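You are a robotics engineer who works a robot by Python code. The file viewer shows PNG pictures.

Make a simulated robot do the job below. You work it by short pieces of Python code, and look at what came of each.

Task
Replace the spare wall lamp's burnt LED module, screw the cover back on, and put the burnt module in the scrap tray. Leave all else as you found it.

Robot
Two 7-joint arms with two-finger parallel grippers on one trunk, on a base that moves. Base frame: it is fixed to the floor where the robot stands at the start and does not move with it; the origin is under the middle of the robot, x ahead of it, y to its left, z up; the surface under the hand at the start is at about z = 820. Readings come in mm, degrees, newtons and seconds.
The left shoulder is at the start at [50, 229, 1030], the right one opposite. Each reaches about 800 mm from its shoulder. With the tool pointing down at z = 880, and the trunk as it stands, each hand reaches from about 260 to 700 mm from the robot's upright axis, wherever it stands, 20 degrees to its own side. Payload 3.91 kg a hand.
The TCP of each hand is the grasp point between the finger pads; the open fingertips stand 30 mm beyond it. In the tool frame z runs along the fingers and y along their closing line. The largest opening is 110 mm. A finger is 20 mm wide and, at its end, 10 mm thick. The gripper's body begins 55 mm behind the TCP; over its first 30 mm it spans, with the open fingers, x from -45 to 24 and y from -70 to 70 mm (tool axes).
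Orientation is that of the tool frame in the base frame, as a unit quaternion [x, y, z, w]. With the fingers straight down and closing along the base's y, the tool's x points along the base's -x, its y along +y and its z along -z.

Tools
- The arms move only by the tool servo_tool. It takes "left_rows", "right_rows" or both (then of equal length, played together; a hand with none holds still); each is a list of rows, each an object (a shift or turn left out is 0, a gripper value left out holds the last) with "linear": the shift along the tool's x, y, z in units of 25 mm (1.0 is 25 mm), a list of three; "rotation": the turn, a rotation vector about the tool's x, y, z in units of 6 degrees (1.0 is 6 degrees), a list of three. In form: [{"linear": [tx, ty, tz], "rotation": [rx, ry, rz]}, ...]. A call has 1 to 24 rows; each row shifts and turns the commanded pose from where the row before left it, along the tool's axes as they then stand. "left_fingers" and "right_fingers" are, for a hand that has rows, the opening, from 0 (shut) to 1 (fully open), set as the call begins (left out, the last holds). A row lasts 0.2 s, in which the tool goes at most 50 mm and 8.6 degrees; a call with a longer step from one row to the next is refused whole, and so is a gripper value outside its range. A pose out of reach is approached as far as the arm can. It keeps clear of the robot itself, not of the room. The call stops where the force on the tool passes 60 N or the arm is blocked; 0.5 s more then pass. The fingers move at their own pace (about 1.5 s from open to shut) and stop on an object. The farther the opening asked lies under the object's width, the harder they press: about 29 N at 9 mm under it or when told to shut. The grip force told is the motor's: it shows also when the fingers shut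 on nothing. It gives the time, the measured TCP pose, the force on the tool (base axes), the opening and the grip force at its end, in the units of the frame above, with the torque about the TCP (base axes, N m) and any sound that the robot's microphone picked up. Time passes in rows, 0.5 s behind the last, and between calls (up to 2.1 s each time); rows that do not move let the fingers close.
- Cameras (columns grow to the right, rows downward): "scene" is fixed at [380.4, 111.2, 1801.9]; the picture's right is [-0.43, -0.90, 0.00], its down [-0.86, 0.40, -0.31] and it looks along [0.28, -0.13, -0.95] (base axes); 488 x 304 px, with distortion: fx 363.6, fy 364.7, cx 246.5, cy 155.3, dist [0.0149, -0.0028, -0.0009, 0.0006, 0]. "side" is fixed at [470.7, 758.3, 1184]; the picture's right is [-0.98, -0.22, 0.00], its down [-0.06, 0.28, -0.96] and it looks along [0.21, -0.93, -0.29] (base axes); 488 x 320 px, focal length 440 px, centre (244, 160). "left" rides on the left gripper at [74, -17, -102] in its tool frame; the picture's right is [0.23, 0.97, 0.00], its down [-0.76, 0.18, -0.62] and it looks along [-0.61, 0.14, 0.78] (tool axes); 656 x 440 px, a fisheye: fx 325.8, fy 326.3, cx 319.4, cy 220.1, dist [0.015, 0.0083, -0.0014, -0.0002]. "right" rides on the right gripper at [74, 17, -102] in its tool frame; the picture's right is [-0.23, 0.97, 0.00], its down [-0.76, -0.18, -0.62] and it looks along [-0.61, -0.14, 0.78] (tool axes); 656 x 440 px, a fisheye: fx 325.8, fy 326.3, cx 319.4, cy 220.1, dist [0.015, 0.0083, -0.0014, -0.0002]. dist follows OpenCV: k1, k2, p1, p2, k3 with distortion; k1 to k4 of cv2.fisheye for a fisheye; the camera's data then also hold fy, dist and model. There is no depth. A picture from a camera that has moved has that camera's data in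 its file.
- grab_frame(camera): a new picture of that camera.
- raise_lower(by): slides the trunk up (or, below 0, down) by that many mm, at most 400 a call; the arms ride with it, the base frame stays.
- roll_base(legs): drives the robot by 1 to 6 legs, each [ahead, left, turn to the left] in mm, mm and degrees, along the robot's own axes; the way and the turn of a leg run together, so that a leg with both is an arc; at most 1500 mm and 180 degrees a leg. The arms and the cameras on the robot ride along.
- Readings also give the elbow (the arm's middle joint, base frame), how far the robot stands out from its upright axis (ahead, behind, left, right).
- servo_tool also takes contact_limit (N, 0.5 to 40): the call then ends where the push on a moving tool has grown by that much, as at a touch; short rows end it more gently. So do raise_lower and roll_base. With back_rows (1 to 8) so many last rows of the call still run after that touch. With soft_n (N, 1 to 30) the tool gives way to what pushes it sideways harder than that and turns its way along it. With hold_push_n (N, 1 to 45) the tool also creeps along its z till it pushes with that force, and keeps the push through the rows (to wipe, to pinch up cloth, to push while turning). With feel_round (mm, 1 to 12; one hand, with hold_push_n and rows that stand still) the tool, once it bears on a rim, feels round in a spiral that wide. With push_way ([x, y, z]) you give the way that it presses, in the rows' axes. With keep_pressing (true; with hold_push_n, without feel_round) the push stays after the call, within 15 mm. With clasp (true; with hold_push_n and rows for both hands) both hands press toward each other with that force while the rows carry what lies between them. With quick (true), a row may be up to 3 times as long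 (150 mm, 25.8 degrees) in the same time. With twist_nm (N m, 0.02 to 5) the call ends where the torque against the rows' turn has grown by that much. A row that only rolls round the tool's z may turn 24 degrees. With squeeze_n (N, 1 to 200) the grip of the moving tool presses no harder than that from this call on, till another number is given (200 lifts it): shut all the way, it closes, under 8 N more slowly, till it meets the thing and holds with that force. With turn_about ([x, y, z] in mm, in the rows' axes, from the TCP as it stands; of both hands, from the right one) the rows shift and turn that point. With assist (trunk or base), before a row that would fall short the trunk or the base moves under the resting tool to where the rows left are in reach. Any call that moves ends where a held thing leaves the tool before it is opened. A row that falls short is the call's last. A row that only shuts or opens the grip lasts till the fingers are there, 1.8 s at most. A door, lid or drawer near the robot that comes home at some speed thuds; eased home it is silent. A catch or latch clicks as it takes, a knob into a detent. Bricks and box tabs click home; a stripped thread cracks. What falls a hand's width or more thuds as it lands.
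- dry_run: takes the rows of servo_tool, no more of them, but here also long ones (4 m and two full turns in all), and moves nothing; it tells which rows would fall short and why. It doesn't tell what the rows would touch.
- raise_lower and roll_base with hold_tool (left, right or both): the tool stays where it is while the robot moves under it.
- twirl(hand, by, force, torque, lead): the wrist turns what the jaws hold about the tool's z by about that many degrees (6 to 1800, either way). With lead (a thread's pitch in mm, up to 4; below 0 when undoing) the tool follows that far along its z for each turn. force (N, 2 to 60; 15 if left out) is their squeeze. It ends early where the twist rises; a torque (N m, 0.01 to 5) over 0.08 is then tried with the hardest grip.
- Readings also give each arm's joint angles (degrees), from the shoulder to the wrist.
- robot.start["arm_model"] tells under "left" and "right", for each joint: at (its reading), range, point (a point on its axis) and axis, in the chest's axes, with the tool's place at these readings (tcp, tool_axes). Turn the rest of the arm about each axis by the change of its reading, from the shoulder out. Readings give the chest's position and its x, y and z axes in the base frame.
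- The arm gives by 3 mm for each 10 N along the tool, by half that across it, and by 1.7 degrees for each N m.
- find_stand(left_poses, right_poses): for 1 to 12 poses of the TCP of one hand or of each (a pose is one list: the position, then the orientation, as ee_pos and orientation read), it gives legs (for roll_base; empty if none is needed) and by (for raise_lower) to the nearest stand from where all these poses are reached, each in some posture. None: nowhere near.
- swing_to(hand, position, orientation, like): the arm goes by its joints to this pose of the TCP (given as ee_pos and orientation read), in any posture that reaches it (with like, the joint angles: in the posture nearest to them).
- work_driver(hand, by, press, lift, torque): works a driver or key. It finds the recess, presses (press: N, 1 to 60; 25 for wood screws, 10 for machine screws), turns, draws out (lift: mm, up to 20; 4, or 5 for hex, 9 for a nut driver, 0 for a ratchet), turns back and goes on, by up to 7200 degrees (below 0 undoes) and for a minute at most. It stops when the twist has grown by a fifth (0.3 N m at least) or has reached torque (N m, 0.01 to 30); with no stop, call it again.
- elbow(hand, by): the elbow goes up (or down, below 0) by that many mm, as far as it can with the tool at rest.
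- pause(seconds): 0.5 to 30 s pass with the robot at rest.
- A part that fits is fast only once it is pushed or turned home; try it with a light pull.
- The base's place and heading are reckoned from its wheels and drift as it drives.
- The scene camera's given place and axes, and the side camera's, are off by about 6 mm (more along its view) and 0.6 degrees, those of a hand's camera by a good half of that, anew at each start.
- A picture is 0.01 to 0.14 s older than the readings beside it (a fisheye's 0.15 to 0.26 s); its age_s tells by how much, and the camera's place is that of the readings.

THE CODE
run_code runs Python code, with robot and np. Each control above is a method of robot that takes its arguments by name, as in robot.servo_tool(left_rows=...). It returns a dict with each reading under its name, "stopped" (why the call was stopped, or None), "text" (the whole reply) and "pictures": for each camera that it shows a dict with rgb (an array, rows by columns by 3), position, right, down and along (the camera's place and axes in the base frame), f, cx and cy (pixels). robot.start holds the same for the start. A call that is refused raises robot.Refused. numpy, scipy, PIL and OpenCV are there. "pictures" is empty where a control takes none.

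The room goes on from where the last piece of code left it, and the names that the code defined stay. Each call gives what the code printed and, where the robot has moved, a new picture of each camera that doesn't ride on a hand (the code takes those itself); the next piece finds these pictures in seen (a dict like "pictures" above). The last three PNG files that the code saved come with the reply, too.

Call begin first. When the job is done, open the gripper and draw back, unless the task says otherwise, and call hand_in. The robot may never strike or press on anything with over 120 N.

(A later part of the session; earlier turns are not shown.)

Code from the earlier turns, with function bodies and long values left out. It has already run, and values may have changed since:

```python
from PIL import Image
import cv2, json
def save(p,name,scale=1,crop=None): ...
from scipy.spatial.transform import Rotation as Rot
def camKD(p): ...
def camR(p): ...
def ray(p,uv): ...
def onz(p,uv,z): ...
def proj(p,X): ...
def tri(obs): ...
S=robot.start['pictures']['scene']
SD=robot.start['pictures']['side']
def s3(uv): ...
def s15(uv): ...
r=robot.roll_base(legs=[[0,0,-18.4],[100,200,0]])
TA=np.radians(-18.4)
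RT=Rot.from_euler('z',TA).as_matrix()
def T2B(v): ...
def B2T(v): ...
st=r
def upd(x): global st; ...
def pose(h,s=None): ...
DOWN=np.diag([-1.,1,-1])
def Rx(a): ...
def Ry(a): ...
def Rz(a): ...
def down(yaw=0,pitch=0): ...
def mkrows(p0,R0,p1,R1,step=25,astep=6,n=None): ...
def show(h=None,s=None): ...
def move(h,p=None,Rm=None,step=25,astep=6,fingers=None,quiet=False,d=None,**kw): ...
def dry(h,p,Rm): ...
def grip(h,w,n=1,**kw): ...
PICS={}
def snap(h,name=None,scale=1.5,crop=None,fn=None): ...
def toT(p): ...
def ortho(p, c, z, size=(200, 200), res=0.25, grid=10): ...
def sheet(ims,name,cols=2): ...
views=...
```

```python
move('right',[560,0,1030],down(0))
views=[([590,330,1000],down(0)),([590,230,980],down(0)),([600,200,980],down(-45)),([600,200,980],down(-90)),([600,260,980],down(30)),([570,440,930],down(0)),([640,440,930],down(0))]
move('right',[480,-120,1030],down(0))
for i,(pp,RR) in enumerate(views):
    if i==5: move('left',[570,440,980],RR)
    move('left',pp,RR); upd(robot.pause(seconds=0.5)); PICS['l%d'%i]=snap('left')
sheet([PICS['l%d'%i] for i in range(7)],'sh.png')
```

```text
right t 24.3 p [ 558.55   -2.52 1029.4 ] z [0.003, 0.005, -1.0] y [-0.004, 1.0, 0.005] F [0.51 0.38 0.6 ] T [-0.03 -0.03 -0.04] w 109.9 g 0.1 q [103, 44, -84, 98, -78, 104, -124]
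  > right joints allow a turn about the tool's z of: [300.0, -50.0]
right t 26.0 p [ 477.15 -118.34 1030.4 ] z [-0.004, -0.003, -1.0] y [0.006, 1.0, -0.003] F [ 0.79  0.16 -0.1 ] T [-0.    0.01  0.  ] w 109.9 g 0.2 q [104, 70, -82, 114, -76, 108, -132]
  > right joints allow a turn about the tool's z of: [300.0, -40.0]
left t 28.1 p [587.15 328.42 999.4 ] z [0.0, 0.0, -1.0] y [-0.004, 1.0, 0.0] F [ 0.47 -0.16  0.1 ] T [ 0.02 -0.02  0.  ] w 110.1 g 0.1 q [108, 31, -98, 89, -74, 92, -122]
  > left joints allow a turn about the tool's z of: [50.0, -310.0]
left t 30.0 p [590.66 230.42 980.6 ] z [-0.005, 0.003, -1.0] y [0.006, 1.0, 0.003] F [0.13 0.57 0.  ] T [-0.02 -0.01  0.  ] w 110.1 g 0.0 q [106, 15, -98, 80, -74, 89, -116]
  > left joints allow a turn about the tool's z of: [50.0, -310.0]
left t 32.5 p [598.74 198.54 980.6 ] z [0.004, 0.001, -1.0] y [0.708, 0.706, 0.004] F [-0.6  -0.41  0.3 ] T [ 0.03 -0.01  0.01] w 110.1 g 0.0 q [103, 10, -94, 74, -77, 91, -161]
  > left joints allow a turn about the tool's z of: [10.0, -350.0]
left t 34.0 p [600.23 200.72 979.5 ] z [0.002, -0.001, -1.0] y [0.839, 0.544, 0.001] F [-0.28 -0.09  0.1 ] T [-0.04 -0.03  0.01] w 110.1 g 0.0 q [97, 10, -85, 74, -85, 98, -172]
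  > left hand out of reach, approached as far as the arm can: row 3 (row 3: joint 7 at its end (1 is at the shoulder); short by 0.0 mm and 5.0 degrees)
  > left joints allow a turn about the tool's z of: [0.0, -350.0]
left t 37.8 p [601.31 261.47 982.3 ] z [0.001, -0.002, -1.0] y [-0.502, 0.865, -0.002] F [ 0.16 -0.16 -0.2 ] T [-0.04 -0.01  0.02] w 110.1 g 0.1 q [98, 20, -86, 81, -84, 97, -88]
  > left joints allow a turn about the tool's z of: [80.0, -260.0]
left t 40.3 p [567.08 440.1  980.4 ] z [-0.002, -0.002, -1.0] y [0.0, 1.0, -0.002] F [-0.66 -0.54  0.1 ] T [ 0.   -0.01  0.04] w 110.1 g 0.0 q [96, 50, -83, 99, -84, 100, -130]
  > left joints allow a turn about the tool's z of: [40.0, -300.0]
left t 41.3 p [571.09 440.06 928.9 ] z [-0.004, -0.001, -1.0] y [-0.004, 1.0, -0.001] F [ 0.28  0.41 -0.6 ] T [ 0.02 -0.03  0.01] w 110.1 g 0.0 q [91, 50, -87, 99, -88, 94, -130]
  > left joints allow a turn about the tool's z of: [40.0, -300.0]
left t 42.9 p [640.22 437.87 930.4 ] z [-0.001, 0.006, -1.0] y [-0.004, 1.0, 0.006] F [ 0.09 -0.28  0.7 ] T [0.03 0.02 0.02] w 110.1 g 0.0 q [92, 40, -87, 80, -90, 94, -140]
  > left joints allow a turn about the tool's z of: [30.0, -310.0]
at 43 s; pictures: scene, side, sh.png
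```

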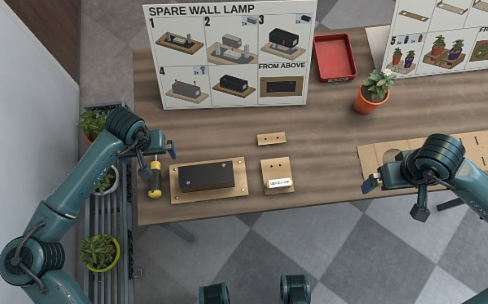

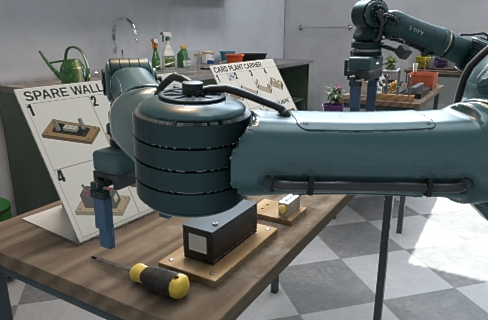

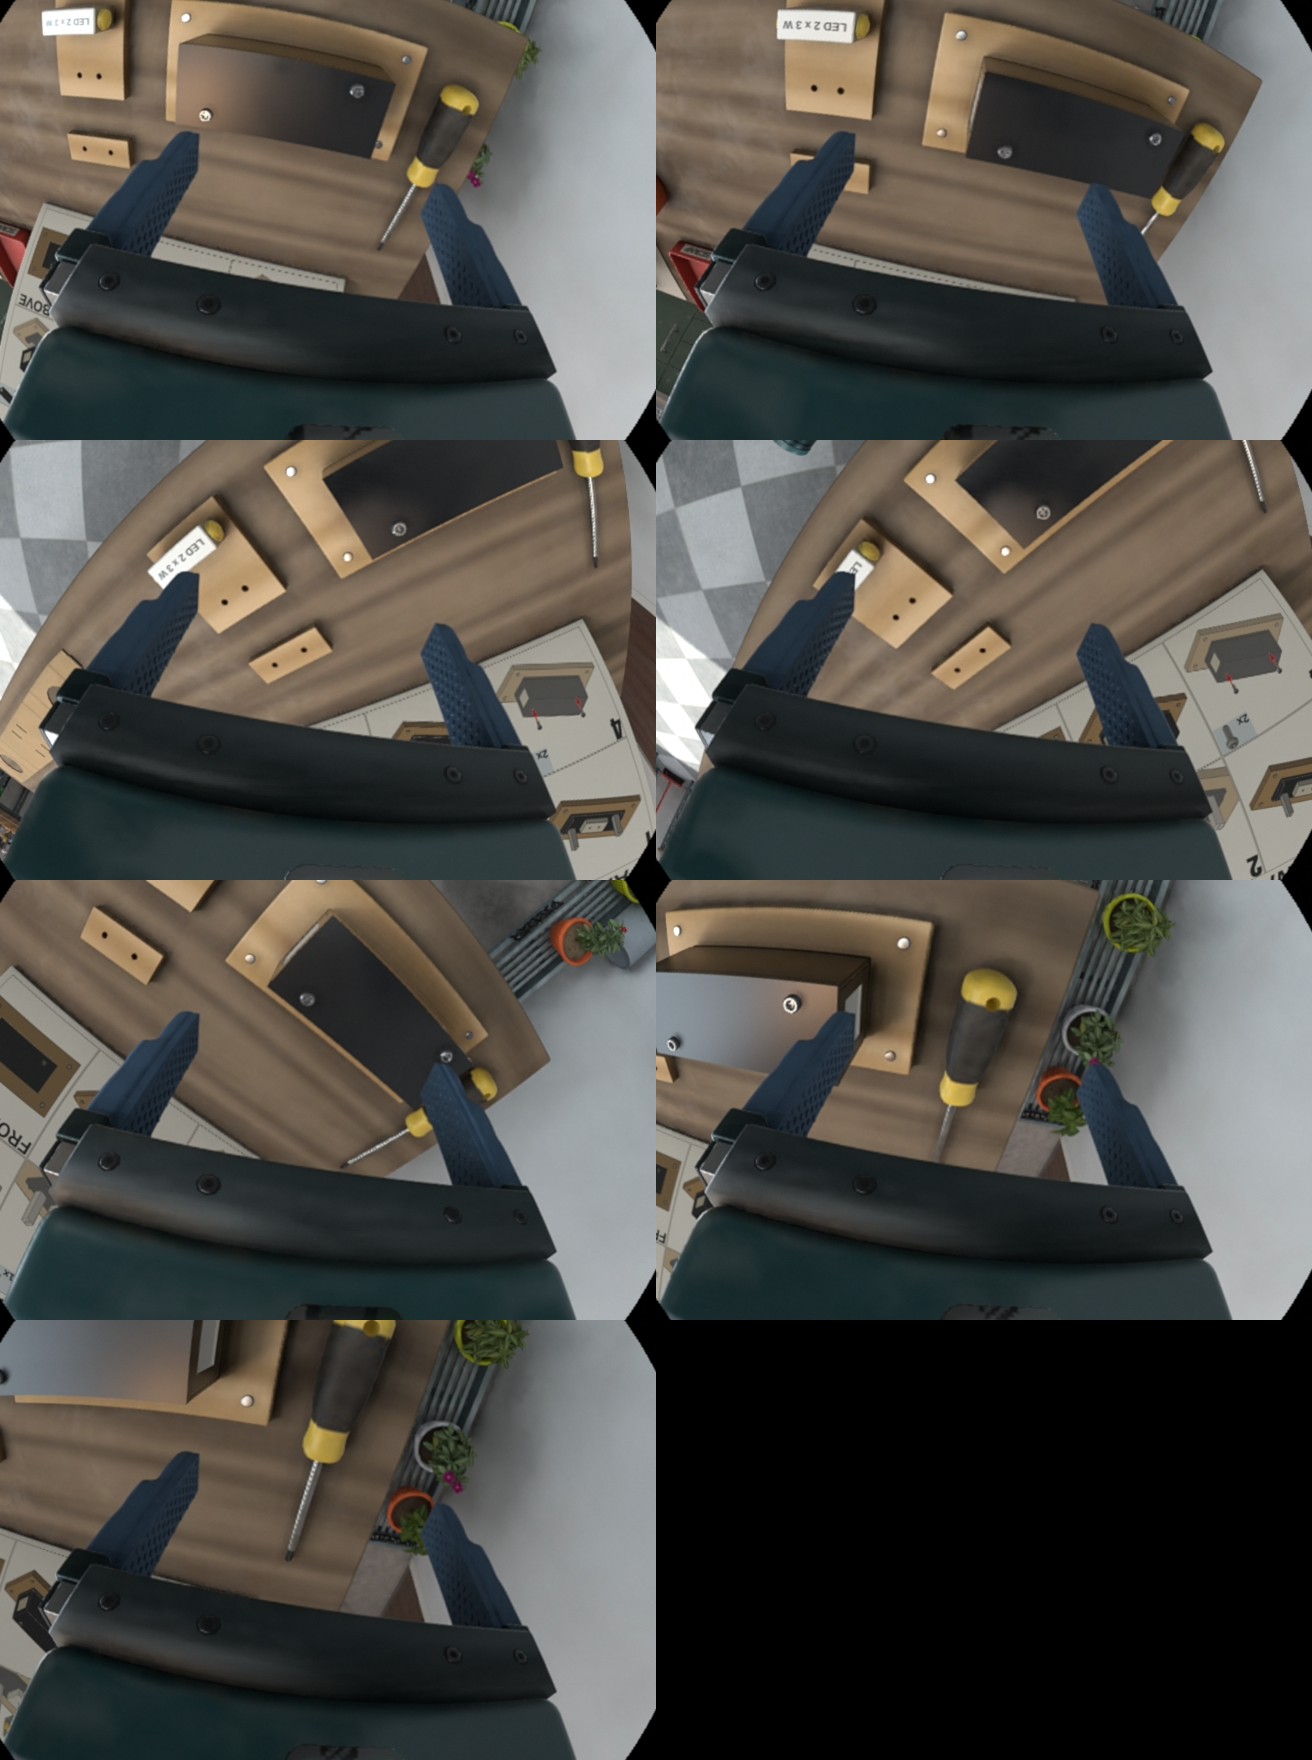

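```python
from scipy.optimize import least_squares
OBS={'r0':dict(h2=(206,143),h1=(231,135),b2=(235,217),b1=(268,211),sB=(406,131),sA=(545,59),wNR=(318,39),wFR=(341,136),wNL=(544,14),tip=(557,207)),
'r1':dict(h2=(194,52),h1=(221,65),b2=(156,135),b1=(191,152),sB=(375,185),wNR=(362,58),wFR=(306,141)),
'r2':dict(h2=(209,18),h1=(234,38),b2=(147,87),b1=(179,118),sB=(362,189),wNR=(375,66),wFR=(299,133)),
'r3':dict(h2=(275,177),h1=(288,156),b2=(349,219),b1=(371,194),sB=(398,30),wNR=(277,28),wFR=(371,85)),
'r4':dict(h2=(294,104),h1=(332,95),b2=(316,209),b1=(362,200),sB=(586,99),wFR=(471,107)),
'r5':dict(h2=(108,150),h1=(127,142),b2=(148,222),sB=(256,129),sA=(427,23),wNR=(189,37)),
'l0':dict(h2=(79,75),h1=(99,76),b2=(84,149),b1=(110,152),sB=(205,115),sA=(357,91),wNR=(186,17),wNL=(406,60),tip=(380,248)),
'l1':dict(h2=(158,88),h1=(184,91),sB=(349,152),sA=(499,139),wNR=(305,35),wFR=(286,133),wNL=(515,100)),
'l2':dict(h2=(224,162),h1=(245,148),b2=(275,224),b1=(304,210),sB=(399,89),wNR=(290,31),wFR=(347,117),tip=(596,128)),
'l3':dict(h2=(239,177),h1=(256,160),b2=(301,230),b1=(326,210),sB=(387,72),wNR=(274,39),wFR=(349,111),tip=(609,72)),
'l4':dict(b2=(104,55),b1=(134,76),sB=(307,119),sA=(446,176),wFR=(249,78),wNL=(468,155),tip=(342,286)),
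'l5':dict(sA=(135,124),sB=(17,163),wNR=(21,51),wNL=(247,63),wFL=(234,175)),
'l6':dict(wFL=(247,81),tip=(289,240))}
def darkc(p,uv,r=7):
    g=np.asarray(p['rgb']).astype(float).mean(2); u,v=np.round(uv).astype(int)
    for _ in range(2):
        w=g[max(v-r,0):v+r+1,max(u-r,0):u+r+1]; bg=np.percentile(w,70); m=np.clip((bg-w)/(bg-w.min())-0.3,0,0.4)
        yy,xx=np.mgrid[max(v-r,0):max(v-r,0)+w.shape[0],max(u-r,0):max(u-r,0)+w.shape[1]]
        c=np.array([(m*xx).sum(),(m*yy).sum()])/m.sum(); u,v=np.round(c).astype(int)
    return c
dd=[]
for k,o in OBS.items():
    for n in o:
        if n[0] in 'hb':
            c=darkc(PICS[k],o[n]); dd.append(c-o[n]); o[n]=c
print(np.mean(dd,0),np.std(dd,0))
# nominal mount from the pictures
for k in OBS:
    p=PICS[k]; tp,tR=p['tool']; print(k,tR.T@(p['position']-tp),np.degrees(Rot.from_matrix(tR.T@camR(p)).as_rotvec()))
```

```text
[-0.13  0.12] [0.4  1.07]
r0 [  73.7   18.7 -100.9] [-27.31 -34.56  98.74]
r1 [ 73.01  18.07 -98.8 ] [-27.43 -34.64  98.61]
r2 [  75.     17.61 -100.82] [-27.49 -34.58  98.59]
r3 [  74.61   17.02 -102.13] [-27.3  -34.51  98.74]
r4 [  75.96   17.67 -100.87] [-27.6  -34.57  98.89]
r5 [  74.12   16.99 -101.18] [-27.49 -34.64  98.7 ]
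l0 [  73.69  -19.32 -101.89] [-32.53 -25.75  73.79]
l1 [  74.04  -17.6  -102.66] [-32.49 -25.91  73.71]
l2 [  73.96  -16.5  -102.34] [-32.55 -25.74  73.87]
l3 [  72.51  -16.97 -102.14] [-32.53 -25.86  73.75]
l4 [  73.38  -18.16 -101.  ] [-32.57 -25.76  73.71]
l5 [  72.97  -18.54 -102.8 ] [-32.6  -25.83  73.75]
l6 [  74.99  -17.79 -101.8 ] [-32.54 -25.77  73.84]
at 43 s; pictures: none, as the robot has not moved
```

```python
names=sorted({n for o in OBS.values() for n in o})
X0=np.array([tri([(PICS[k],o[n]) for k,o in OBS.items() if n in o])[0] for n in names])
def corr(p,c):
    q=dict(p); Rc=camR(p); q['position']=p['position']+Rc@c[:3]; R2=Rc@Rot.from_rotvec(np.radians(c[3:6])).as_matrix()
    q['right'],q['down'],q['along']=R2.T; return q
def res(x,det=False):
    C={'left':x[:6],'right':x[6:12]}; X=x[12:].reshape(-1,3); out=[]
    for k,o in OBS.items():
        q=corr(PICS[k],C[PICS[k]['hand']])
        e=[(proj(q,X[names.index(n)])-o[n])*(1 if n[0] in 'hb' else 0.4 if n!='tip' else 0.2) for n in o]
        if det: print(k,{n:np.round(a,1).tolist() for n,a in zip(o,e)})
        out+=list(np.ravel(e))
    return np.r_[out,0.3*x[:3]/2.5,0.3*x[3:6]/0.3,0.3*x[6:9]/2.5,0.3*x[9:12]/0.3]
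sol=least_squares(res,np.r_[np.zeros(12),X0.ravel()],loss='soft_l1',f_scale=0.5)
print(sol.x[:12]); res(sol.x,True)
print('sd',np.sqrt(np.diag(np.linalg.inv(sol.jac.T@sol.jac)))[:15]*0.3)
for n,a,b in zip(names,sol.x[12:].reshape(-1,3),X0): print(n,a,b)
```

```text
[ 1.8  -0.3  -2.34 -0.43 -0.31 -0.24  1.78 -0.12 -0.89 -0.12 -0.31 -0.32]
r0 {'h2': [0.2, 0.8], 'h1': [0.1, 0.8], 'b2': [0.4, 0.6], 'b1': [0.2, 0.5], 'sB': [0.2, 0.5], 'sA': [-0.2, 0.3], 'wNR': [-0.1, 0.2], 'wFR': [-0.1, 0.6], 'wNL': [-0.3, 0.2], 'tip': [-0.2, 0.2]}
r1 {'h2': [-0.2, 0.7], 'h1': [-0.1, 0.6], 'b2': [0.1, 0.7], 'b1': [0.2, 0.6], 'sB': [-0.1, -0.0], 'wNR': [0.1, 0.1], 'wFR': [-0.0, 0.3]}
r2 {'h2': [0.1, -0.5], 'h1': [0.1, -0.5], 'b2': [-0.2, -0.6], 'b1': [-0.1, -0.6], 'sB': [-0.0, 0.1], 'wNR': [-0.2, -0.4], 'wFR': [-0.3, -0.1]}
r3 {'h2': [0.3, -0.5], 'h1': [0.3, -0.3], 'b2': [0.0, -0.4], 'b1': [0.1, -0.4], 'sB': [-0.1, 0.0], 'wNR': [0.3, 0.2], 'wFR': [0.1, -0.2]}
r4 {'h2': [-0.1, 0.1], 'h1': [-0.1, 0.1], 'b2': [0.2, 0.1], 'b1': [0.1, -0.0], 'sB': [-0.3, -0.1], 'wFR': [0.0, -0.2]}
r5 {'h2': [-0.4, -0.5], 'h1': [-0.4, -0.5], 'b2': [-0.1, -0.9], 'sB': [-0.0, -0.6], 'sA': [-0.2, -0.1], 'wNR': [-0.2, -0.2]}
l0 {'h2': [0.1, 0.7], 'h1': [0.2, 0.7], 'b2': [0.6, 0.5], 'b1': [0.8, 0.5], 'sB': [0.7, 0.7], 'sA': [0.8, 0.9], 'wNR': [0.3, 0.5], 'wNL': [0.6, 0.5], 'tip': [0.0, 0.2]}
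l1 {'h2': [0.8, -0.3], 'h1': [0.8, -0.2], 'sB': [0.1, -0.1], 'sA': [-0.1, -0.1], 'wNR': [0.3, 0.0], 'wFR': [-0.0, -0.2], 'wNL': [-0.1, 0.0]}
l2 {'h2': [-0.3, 0.5], 'h1': [-0.2, 0.6], 'b2': [0.0, 0.2], 'b1': [-0.2, 0.2], 'sB': [-0.2, 0.3], 'wNR': [0.2, 0.3], 'wFR': [0.1, 0.2], 'tip': [-0.1, -0.3]}
l3 {'h2': [-0.8, -0.3], 'h1': [-0.8, -0.3], 'b2': [-0.5, -0.4], 'b1': [-0.5, -0.2], 'sB': [-0.2, 0.0], 'wNR': [-0.1, -0.6], 'wFR': [-0.0, -0.2], 'tip': [0.2, -0.2]}
l4 {'b2': [-0.8, -1.3], 'b1': [-0.4, -1.3], 'sB': [0.5, -0.2], 'sA': [0.5, -0.2], 'wFR': [0.3, -0.4], 'wNL': [0.5, -0.5], 'tip': [-0.1, -0.1]}
l5 {'sA': [-0.1, -0.0], 'sB': [-0.2, 0.2], 'wNR': [-0.3, -0.5], 'wNL': [-0.1, 0.0], 'wFL': [0.0, 0.0]}
l6 {'wFL': [-0.0, -0.0], 'tip': [-0.1, 0.1]}
sd [0.61 1.24 1.53 0.12 0.13 0.07 0.5  1.23 1.52 0.12 0.11 0.07 0.39 0.24 2.03]
b1 [683.63 129.08 839.07] [683.82 128.96 836.63]
b2 [683.75  94.59 839.42] [683.96  94.4  836.79]
h1 [602.25 123.21 840.61] [602.43 122.89 837.74]
h2 [602.38  99.67 840.92] [602.64  99.12 837.61]
sA [564.93 347.36 900.52] [565.27 346.94 899.18]
sB [601.62 252.14 901.06] [601.85 251.8  899.57]
tip [752.06 438.27 830.7 ] [750.66 437.44 830.68]
wFL [620.28 390.29 844.77] [621.04 389.73 841.3 ]
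wFR [623.74 209.94 842.76] [623.61 209.92 841.66]
wNL [543.35 388.45 840.27] [543.38 388.07 839.88]
wNR [544.57 209.55 841.65] [544.63 209.6  839.71]
at 43 s; pictures: none, as the robot has not moved
```

```python
CAL={'left':sol.x[:6].copy(),'right':sol.x[6:12].copy()}
move('left',[700,370,930],down(0),fingers=0)
move('left',[700,370,875],down(0))
upd(robot.pause(seconds=1.0)); show('left')
move('left',d=[0,0,-40],step=2.5,contact_limit=3)
upd(robot.pause(seconds=0.6)); show('left')
p=snap('left','lt',scale=4,crop=(220,100,420,260))
move('left',d=[0,0,60])
```

```text
left t 44.7 p [699.53 372.66 930.5 ] z [-0.006, -0.003, -1.0] y [0.002, 1.0, -0.003] F [-0.47  0.16  1.1 ] T [-0.03 -0.01  0.02] w 11.7 g 0.1 q [92, 22, -87, 57, -90, 94, -146]
  > left joints allow a turn about the tool's z of: [20.0, -310.0]
left t 45.7 p [701.71 369.27 875.  ] z [0.004, -0.001, -1.0] y [0.004, 1.0, -0.001] F [ 0.22  0.6  -0.1 ] T [-0.01 -0.03 -0.02] w 0.1 g 22.5 q [86, 22, -88, 56, -93, 88, -145]
  > left joints allow a turn about the tool's z of: [20.0, -310.0]
left t 46.7 p [701.78 369.4  875.4 ] z [0.004, -0.001, -1.0] y [0.004, 1.0, -0.001] F [ 0.19 -0.25  0.  ] T [ 0.03 -0.03  0.03] w 0.1 g 23.1 q [86, 22, -88, 57, -93, 88, -145]
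  > left_mean force: [-0.21, 0.15, 0.23]
  > right_mean force: [0.02, 0.1, 0.06]
left t 49.5 p [702.03 367.69 850.4 ] z [0.004, -0.001, -1.0] y [0.004, 1.0, -0.001] F [ 0.16 -0.16  1.5 ] T [-0.01  0.01  0.03] w 0.1 g 22.9 q [84, 21, -89, 56, -94, 86, -146]
STOPPED stopped in row 12 (left hand): the force on the tool changed by as much as was asked; the commanded pose now lies on the row's line, as far along as the tool got
  > left joints allow a turn about the tool's z of: [20.0, -320.0]
  > stopped in row 12 (left hand): the force on the tool changed by as much as was asked; the commanded pose now lies on the row's line, as far along as the tool got
left t 50.1 p [702.09 367.82 850.4 ] z [0.004, -0.001, -1.0] y [0.004, 1.0, -0.001] F [0.41 0.35 0.7 ] T [ 0.01 -0.03  0.  ] w 0.1 g 22.2 q [84, 21, -89, 56, -94, 86, -146]
  > left_mean force: [-0.25, -0.19, 0.47]
  > right_mean force: [-0.35, 0.26, 0.33]
left t 51.2 p [701.59 368.7  909.5 ] z [0.004, -0.001, -1.0] y [0.004, 1.0, -0.001] F [-0.35  0.73 -0.4 ] T [-0.02  0.02  0.  ] w 0.1 g 22.5 q [90, 22, -87, 57, -92, 92, -145]
  > left joints allow a turn about the tool's z of: [20.0, -310.0]
at 51 s; pictures: scene, side, lt.png
```

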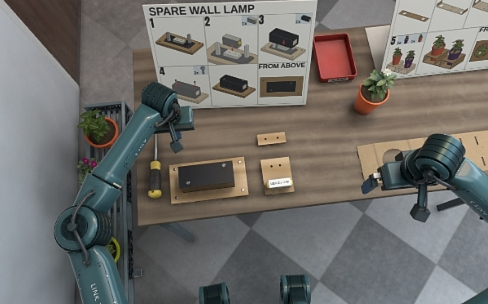

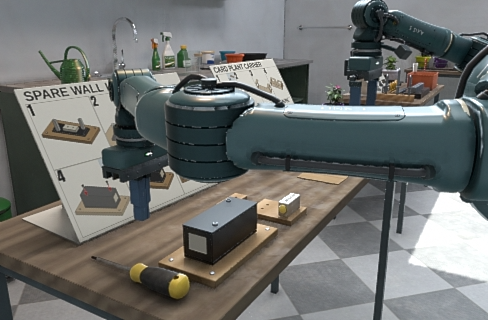

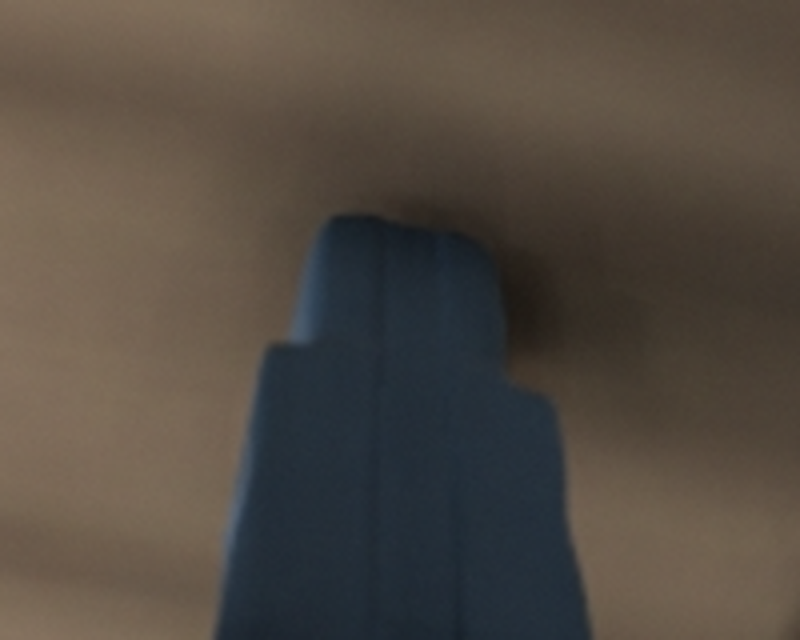

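```python
def cp(p): return corr(p,CAL[p['hand']]) if 'hand' in p else p
MOUNT={}
for h,ks in (('left',[k for k in OBS if k[0]=='l']),('right',[k for k in OBS if k[0]=='r'])):
    Rm=Rot.from_matrix([PICS[k]['tool'][1].T@camR(PICS[k]) for k in ks]).mean().as_matrix()
    MOUNT[h]=(np.array([74,-17 if h=='left' else 17,-102.]),Rm)
    print(h,np.mean([PICS[k]['tool'][1].T@(PICS[k]['position']-PICS[k]['tool'][0]) for k in ks],0),np.round(Rm.T,3))
def toolcam(p,cal=True):
    q=dict(p); q['position']=MOUNT[p['hand']][0]; q['right'],q['down'],q['along']=MOUNT[p['hand']][1].T
    return cp(q) if cal else q
def campose(p):
    m,Rm=MOUNT[p['hand']]; Rt=camR(p)@Rm.T; return p['position']-Rt@m,Rt
def overlay(p,q,pts,crop,scale,col=(255,0,0),gam=0.6,im=None):
    if im is None:
        a=(np.asarray(p['rgb'])/255.)**gam*255
        im=np.array(Image.fromarray(a.astype(np.uint8)).crop(crop).resize((int((crop[2]-crop[0])*scale),int((crop[3]-crop[1])*scale)),Image.BICUBIC))
    if len(pts):
      for uv in np.atleast_2d(proj(q,pts)):
        cv2.circle(im,tuple(np.round((uv+.5-crop[:2])*scale-.5).astype(int).tolist()),2,col,-1)
    return im
pt=PICS['lt']; pts=[[10,y,z] for y in(-10,0,10) for z in (30,20,10,0)]
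im=overlay(pt,toolcam(pt),pts,(260,130,380,230),6); im=overlay(pt,toolcam(pt,False),pts,(260,130,380,230),6,(0,255,0),im=im)
ims=[im]
pt=PICS['l2']; pts=[[x,y,z] for x in(-10,10) for y in(-55,55) for z in (30,20,10,0)]
for c in ((130,100,250,200),(380,160,500,260)):
    im=overlay(pt,toolcam(pt),pts,c,6); ims.append(overlay(pt,toolcam(pt,False),pts,c,6,(0,255,0),im=im))
sheet(ims,'sh.png')
move('left',[700,370,950],down(0),quiet=True)
move('left',[583,300,950],down(0),quiet=True)
move('left',d=[0,0,-40],step=2.5,contact_limit=3)
upd(robot.pause(seconds=0.6)); show('left'); print(campose(snap('left'))[0])
move('left',d=[0,0,50])
```

```text
left [  73.65  -17.84 -102.09] [[ 0.23  0.97 -0.  ]
 [-0.76  0.18 -0.62]
 [-0.61  0.14  0.78]]
right [  74.4    17.68 -100.78] [[-0.23  0.97  0.  ]
 [-0.76 -0.18 -0.62]
 [-0.61 -0.14  0.78]]
left t 57.1 p [584.63 299.55 922.2 ] z [-0.004, 0.001, -1.0] y [0.002, 1.0, 0.001] F [ 0.41  0.03 -0.3 ] T [ 0.02 -0.02  0.03] w 0.1 g 22.6 q [90, 28, -86, 91, -90, 94, -117]
STOPPED stopped in row 14 (left hand): the force on the tool changed by as much as was asked; the commanded pose now lies on the row's line, as far along as the tool got
  > left joints allow a turn about the tool's z of: [50.0, -290.0]
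  > stopped in row 14 (left hand): the force on the tool changed by as much as was asked; the commanded pose now lies on the row's line, as far along as the tool got
left t 57.7 p [583.02 299.97 922.6 ] z [-0.004, 0.001, -1.0] y [0.002, 1.0, 0.001] F [ 0.51 -0.89 -0.3 ] T [0.02 0.02 0.  ] w 0.1 g 22.5 q [90, 28, -86, 91, -90, 94, -117]
  > left_mean force: [0.13, -0.01, 0.52]
  > right_mean force: [0.13, -0.27, -0.05]
[582.92 298.1  921.68]
left t 58.4 p [585.33 300.   972.5 ] z [-0.006, -0.001, -1.0] y [0.002, 1.0, -0.001] F [ 0.32 -0.   -0.5 ] T [0.01 0.   0.  ] w 0.1 g 22.8 q [94, 27, -83, 90, -86, 99, -118]
  > left joints allow a turn about the tool's z of: [50.0, -290.0]
at 58 s; pictures: scene, side, sh.png
```

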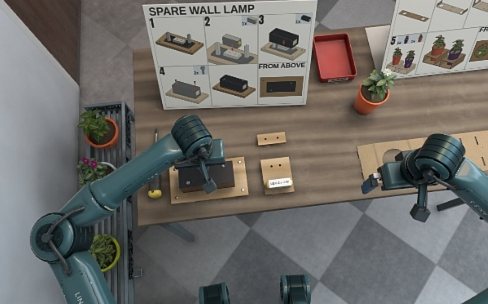

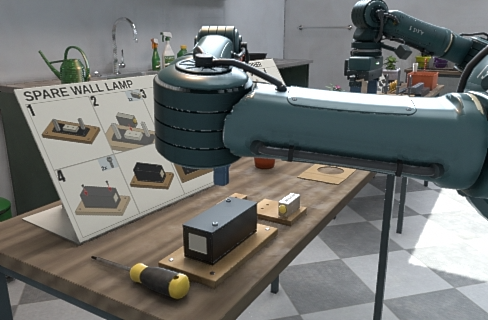

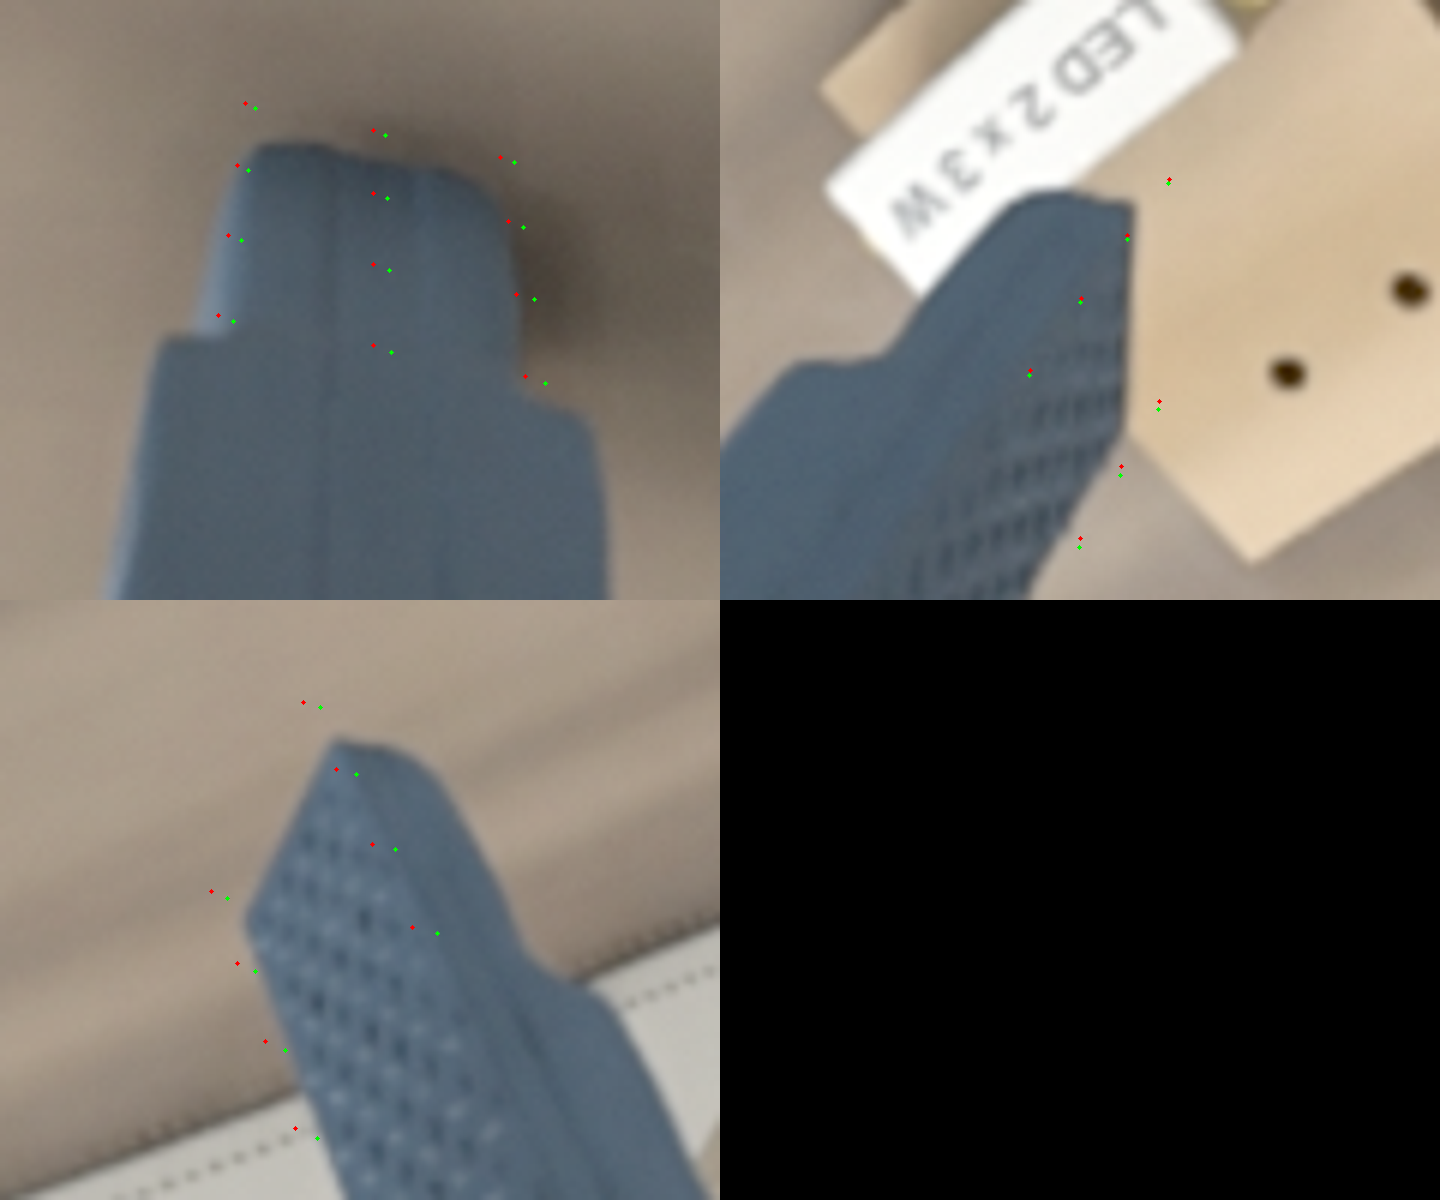

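```python
pt=PICS['r4']; ims=[]
for c in ((140,160,260,260),(400,110,520,210)):
    im=overlay(pt,toolcam(pt),pts,c,6); ims.append(overlay(pt,toolcam(pt,False),pts,c,6,(0,255,0),im=im))
sheet(ims,'sh.png')
```

```text
at 58 s; pictures: sh.png
```

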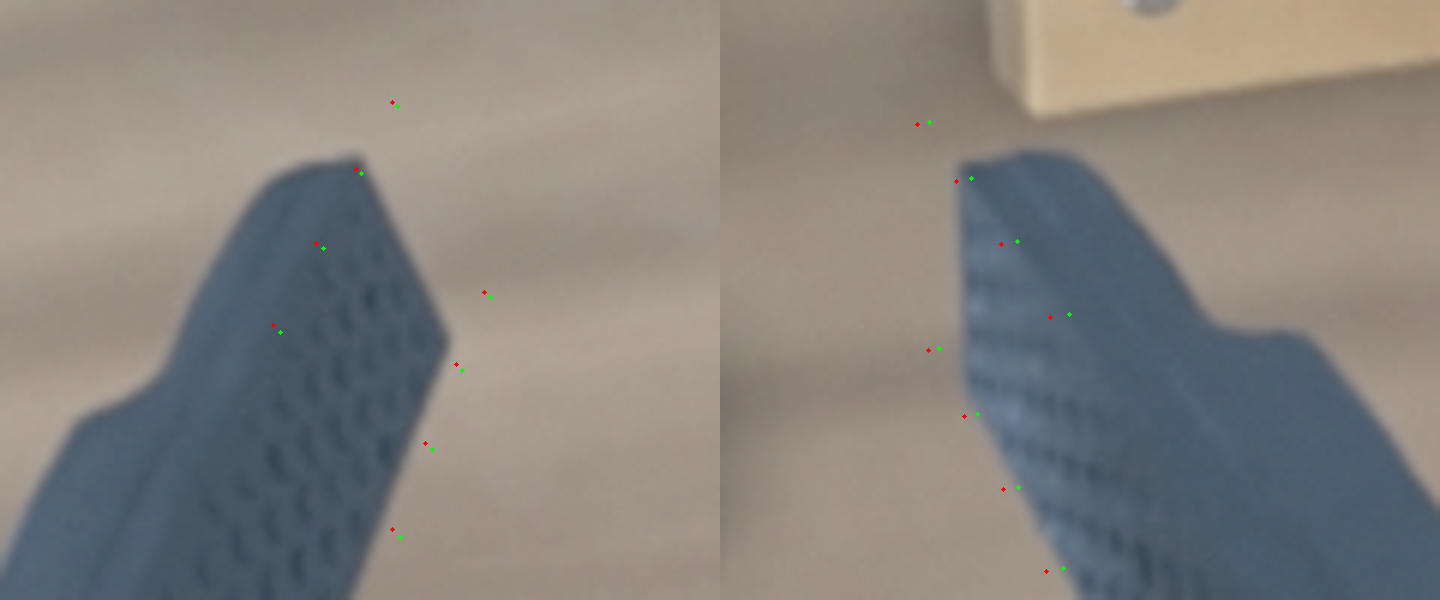

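```python
PT=dict(zip(names,sol.x[12:].reshape(-1,3)))
def takeviews(h,views,pre):
    ks=[]
    for i,(pp,RR) in enumerate(views):
        move(h,pp,RR,quiet=True,fingers=1); upd(robot.pause(seconds=0.5)); k=pre+str(i); PICS[k]=snap(h); ks.append(k); show(h)
    return ks
move('left',[590,230,1000],down(0),fingers=1,quiet=True)
vl=[([610,150,950],down(0,25)),([620,140,930],down(0,40)),([570,130,960],down(0,-20)),([610,190,950],Rx(-30)@down(0)),([620,70,950],Rx(25)@down(0)),([630,120,920],down(0))]
kl=takeviews('left',vl,'lc')
move('left',[600,150,1020],down(0),quiet=True); move('left',[560,440,1020],down(0),quiet=True)
sheet([PICS[k] for k in kl],'sh.png')
vr=[([580,60,1000],down(0)),([610,100,950],down(0,25)),([620,100,930],down(0,40)),([570,110,960],down(0,-20)),([610,30,950],Rx(30)@down(0)),([630,150,960],Rx(-25)@down(0))]
kr=takeviews('right',vr,'rc')
move('right',[560,50,1020],down(0),quiet=True)
sheet([PICS[k] for k in kr],'sh2.png')
```

```text
left t 61.7 p [608.64 150.09 951.1 ] z [-0.419, -0.004, -0.908] y [0.001, 1.0, -0.005] F [-0.25 -0.19  1.1 ] T [ 0.03 -0.04 -0.01] w 110.0 g 0.0 q [92, -18, -84, 20, -78, 113, -139]
  > left_mean force: [0.21, 0.06, 0.26]
  > right_mean force: [-0.07, 0.0, -0.15]
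left t 62.9 p [610.06 150.25 949.4 ] z [-0.438, -0.004, -0.899] y [-0.001, 1.0, -0.004] F [-0.32  0.    0.2 ] T [-0.01  0.03  0.03] w 110.0 g 0.0 q [93, -23, -87, 8, -77, 115, -146]
  > left_mean force: [0.24, -0.01, 0.26]
  > right_mean force: [0.16, -0.26, -0.24]
left t 65.6 p [569.61 130.57 960.7 ] z [0.34, -0.003, -0.94] y [-0.0, 1.0, -0.003] F [0.25 0.19 0.3 ] T [ 0.01 -0.01  0.  ] w 110.0 g 0.0 q [99, 4, -92, 88, -100, 87, -95]
  > left_mean force: [-0.07, -0.07, -0.26]
  > right_mean force: [0.2, 0.2, -0.15]
left t 67.7 p [609.17 189.05 951.3 ] z [0.004, -0.5, -0.866] y [0.002, 0.866, -0.5] F [0.19 1.01 0.1 ] T [-0.02  0.    0.04] w 110.0 g 0.1 q [84, 23, -78, 83, -81, 73, -122]
  > left_mean force: [-0.2, 0.06, 0.1]
  > right_mean force: [0.21, 0.03, -0.02]
left t 70.2 p [617.91  97.53 950.2 ] z [0.0, 0.208, -0.978] y [-0.002, 0.978, 0.208] F [-0.16 -0.16  0.  ] T [-0.01  0.01  0.  ] w 110.0 g 0.1 q [96, -23, -92, 30, -91, 102, -128]
  > left_mean force: [-0.02, -0.47, 0.42]
  > right_mean force: [-0.08, -0.13, 0.07]
left t 71.5 p [631.39 121.3  917.9 ] z [-0.004, -0.001, -1.0] y [0.002, 1.0, -0.001] F [-0.13 -0.57  0.4 ] T [-0.03 -0.02  0.  ] w 110.0 g 0.0 q [92, -9, -88, 48, -90, 92, -123]
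  > left_mean force: [0.25, -0.26, -0.05]
  > right_mean force: [-0.39, 0.08, 0.47]
right t 78.4 p [ 580.66   60.58 1000.5 ] z [-0.002, -0.0, -1.0] y [0.0, 1.0, -0.0] F [ 0.16  0.47 -0.3 ] T [0.03 0.02 0.01] w 109.9 g 0.1 q [100, 34, -86, 92, -81, 100, -120]
  > left_mean force: [-0.07, -0.31, -0.25]
  > right_mean force: [0.26, -0.28, 0.06]
right t 80.3 p [609.08 100.28 951.2 ] z [-0.417, -0.004, -0.909] y [-0.001, 1.0, -0.004] F [0.63 0.63 0.3 ] T [ 0.03 -0.03  0.  ] w 109.9 g 0.0 q [96, 14, -96, 56, -65, 108, -136]
  > left_mean force: [0.16, 0.26, 0.08]
  > right_mean force: [-0.08, -0.27, -0.02]
right t 81.9 p [620.72  96.99 932.6 ] z [-0.621, 0.005, -0.784] y [0.002, 1.0, 0.005] F [-0.32  0.   -0.4 ] T [-0.02 -0.02  0.  ] w 109.9 g 0.2 q [99, -4, -140, 26, -25, 115, -158]
  > left_mean force: [0.06, 0.12, 0.21]
  > right_mean force: [-0.42, 0.12, 0.17]
right t 84.9 p [569.56 111.38 958.1 ] z [0.341, 0.002, -0.94] y [-0.005, 1.0, 0.0] F [-0.32  0.32 -0.1 ] T [-0.02  0.03 -0.01] w 109.9 g 0.0 q [131, 22, -128, 109, -79, 56, -102]
  > left_mean force: [0.27, -0.05, -0.05]
  > right_mean force: [-0.4, 0.11, 0.2]
right t 87.1 p [608.95  30.37 951.1 ] z [0.009, 0.502, -0.865] y [0.005, 0.865, 0.502] F [ 0.28  0.09 -0.2 ] T [-0.   -0.02  0.01] w 109.9 g 0.1 q [111, 46, -116, 90, -50, 62, -148]
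  > left_mean force: [-0.04, -0.09, -0.06]
  > right_mean force: [-0.1, 0.24, 0.0]
right t 90.1 p [629.35 151.5  957.6 ] z [-0.0, -0.426, -0.905] y [-0.008, 0.905, -0.425] F [ 0.95 -0.32  0.6 ] T [ 0.03 -0.02  0.02] w 109.9 g 0.1 q [114, -5, -126, 60, -64, 93, -128]
  > left_mean force: [0.21, 0.22, -0.43]
  > right_mean force: [0.27, 0.35, -0.02]
at 92 s; pictures: scene, side, sh.png, sh2.png
```

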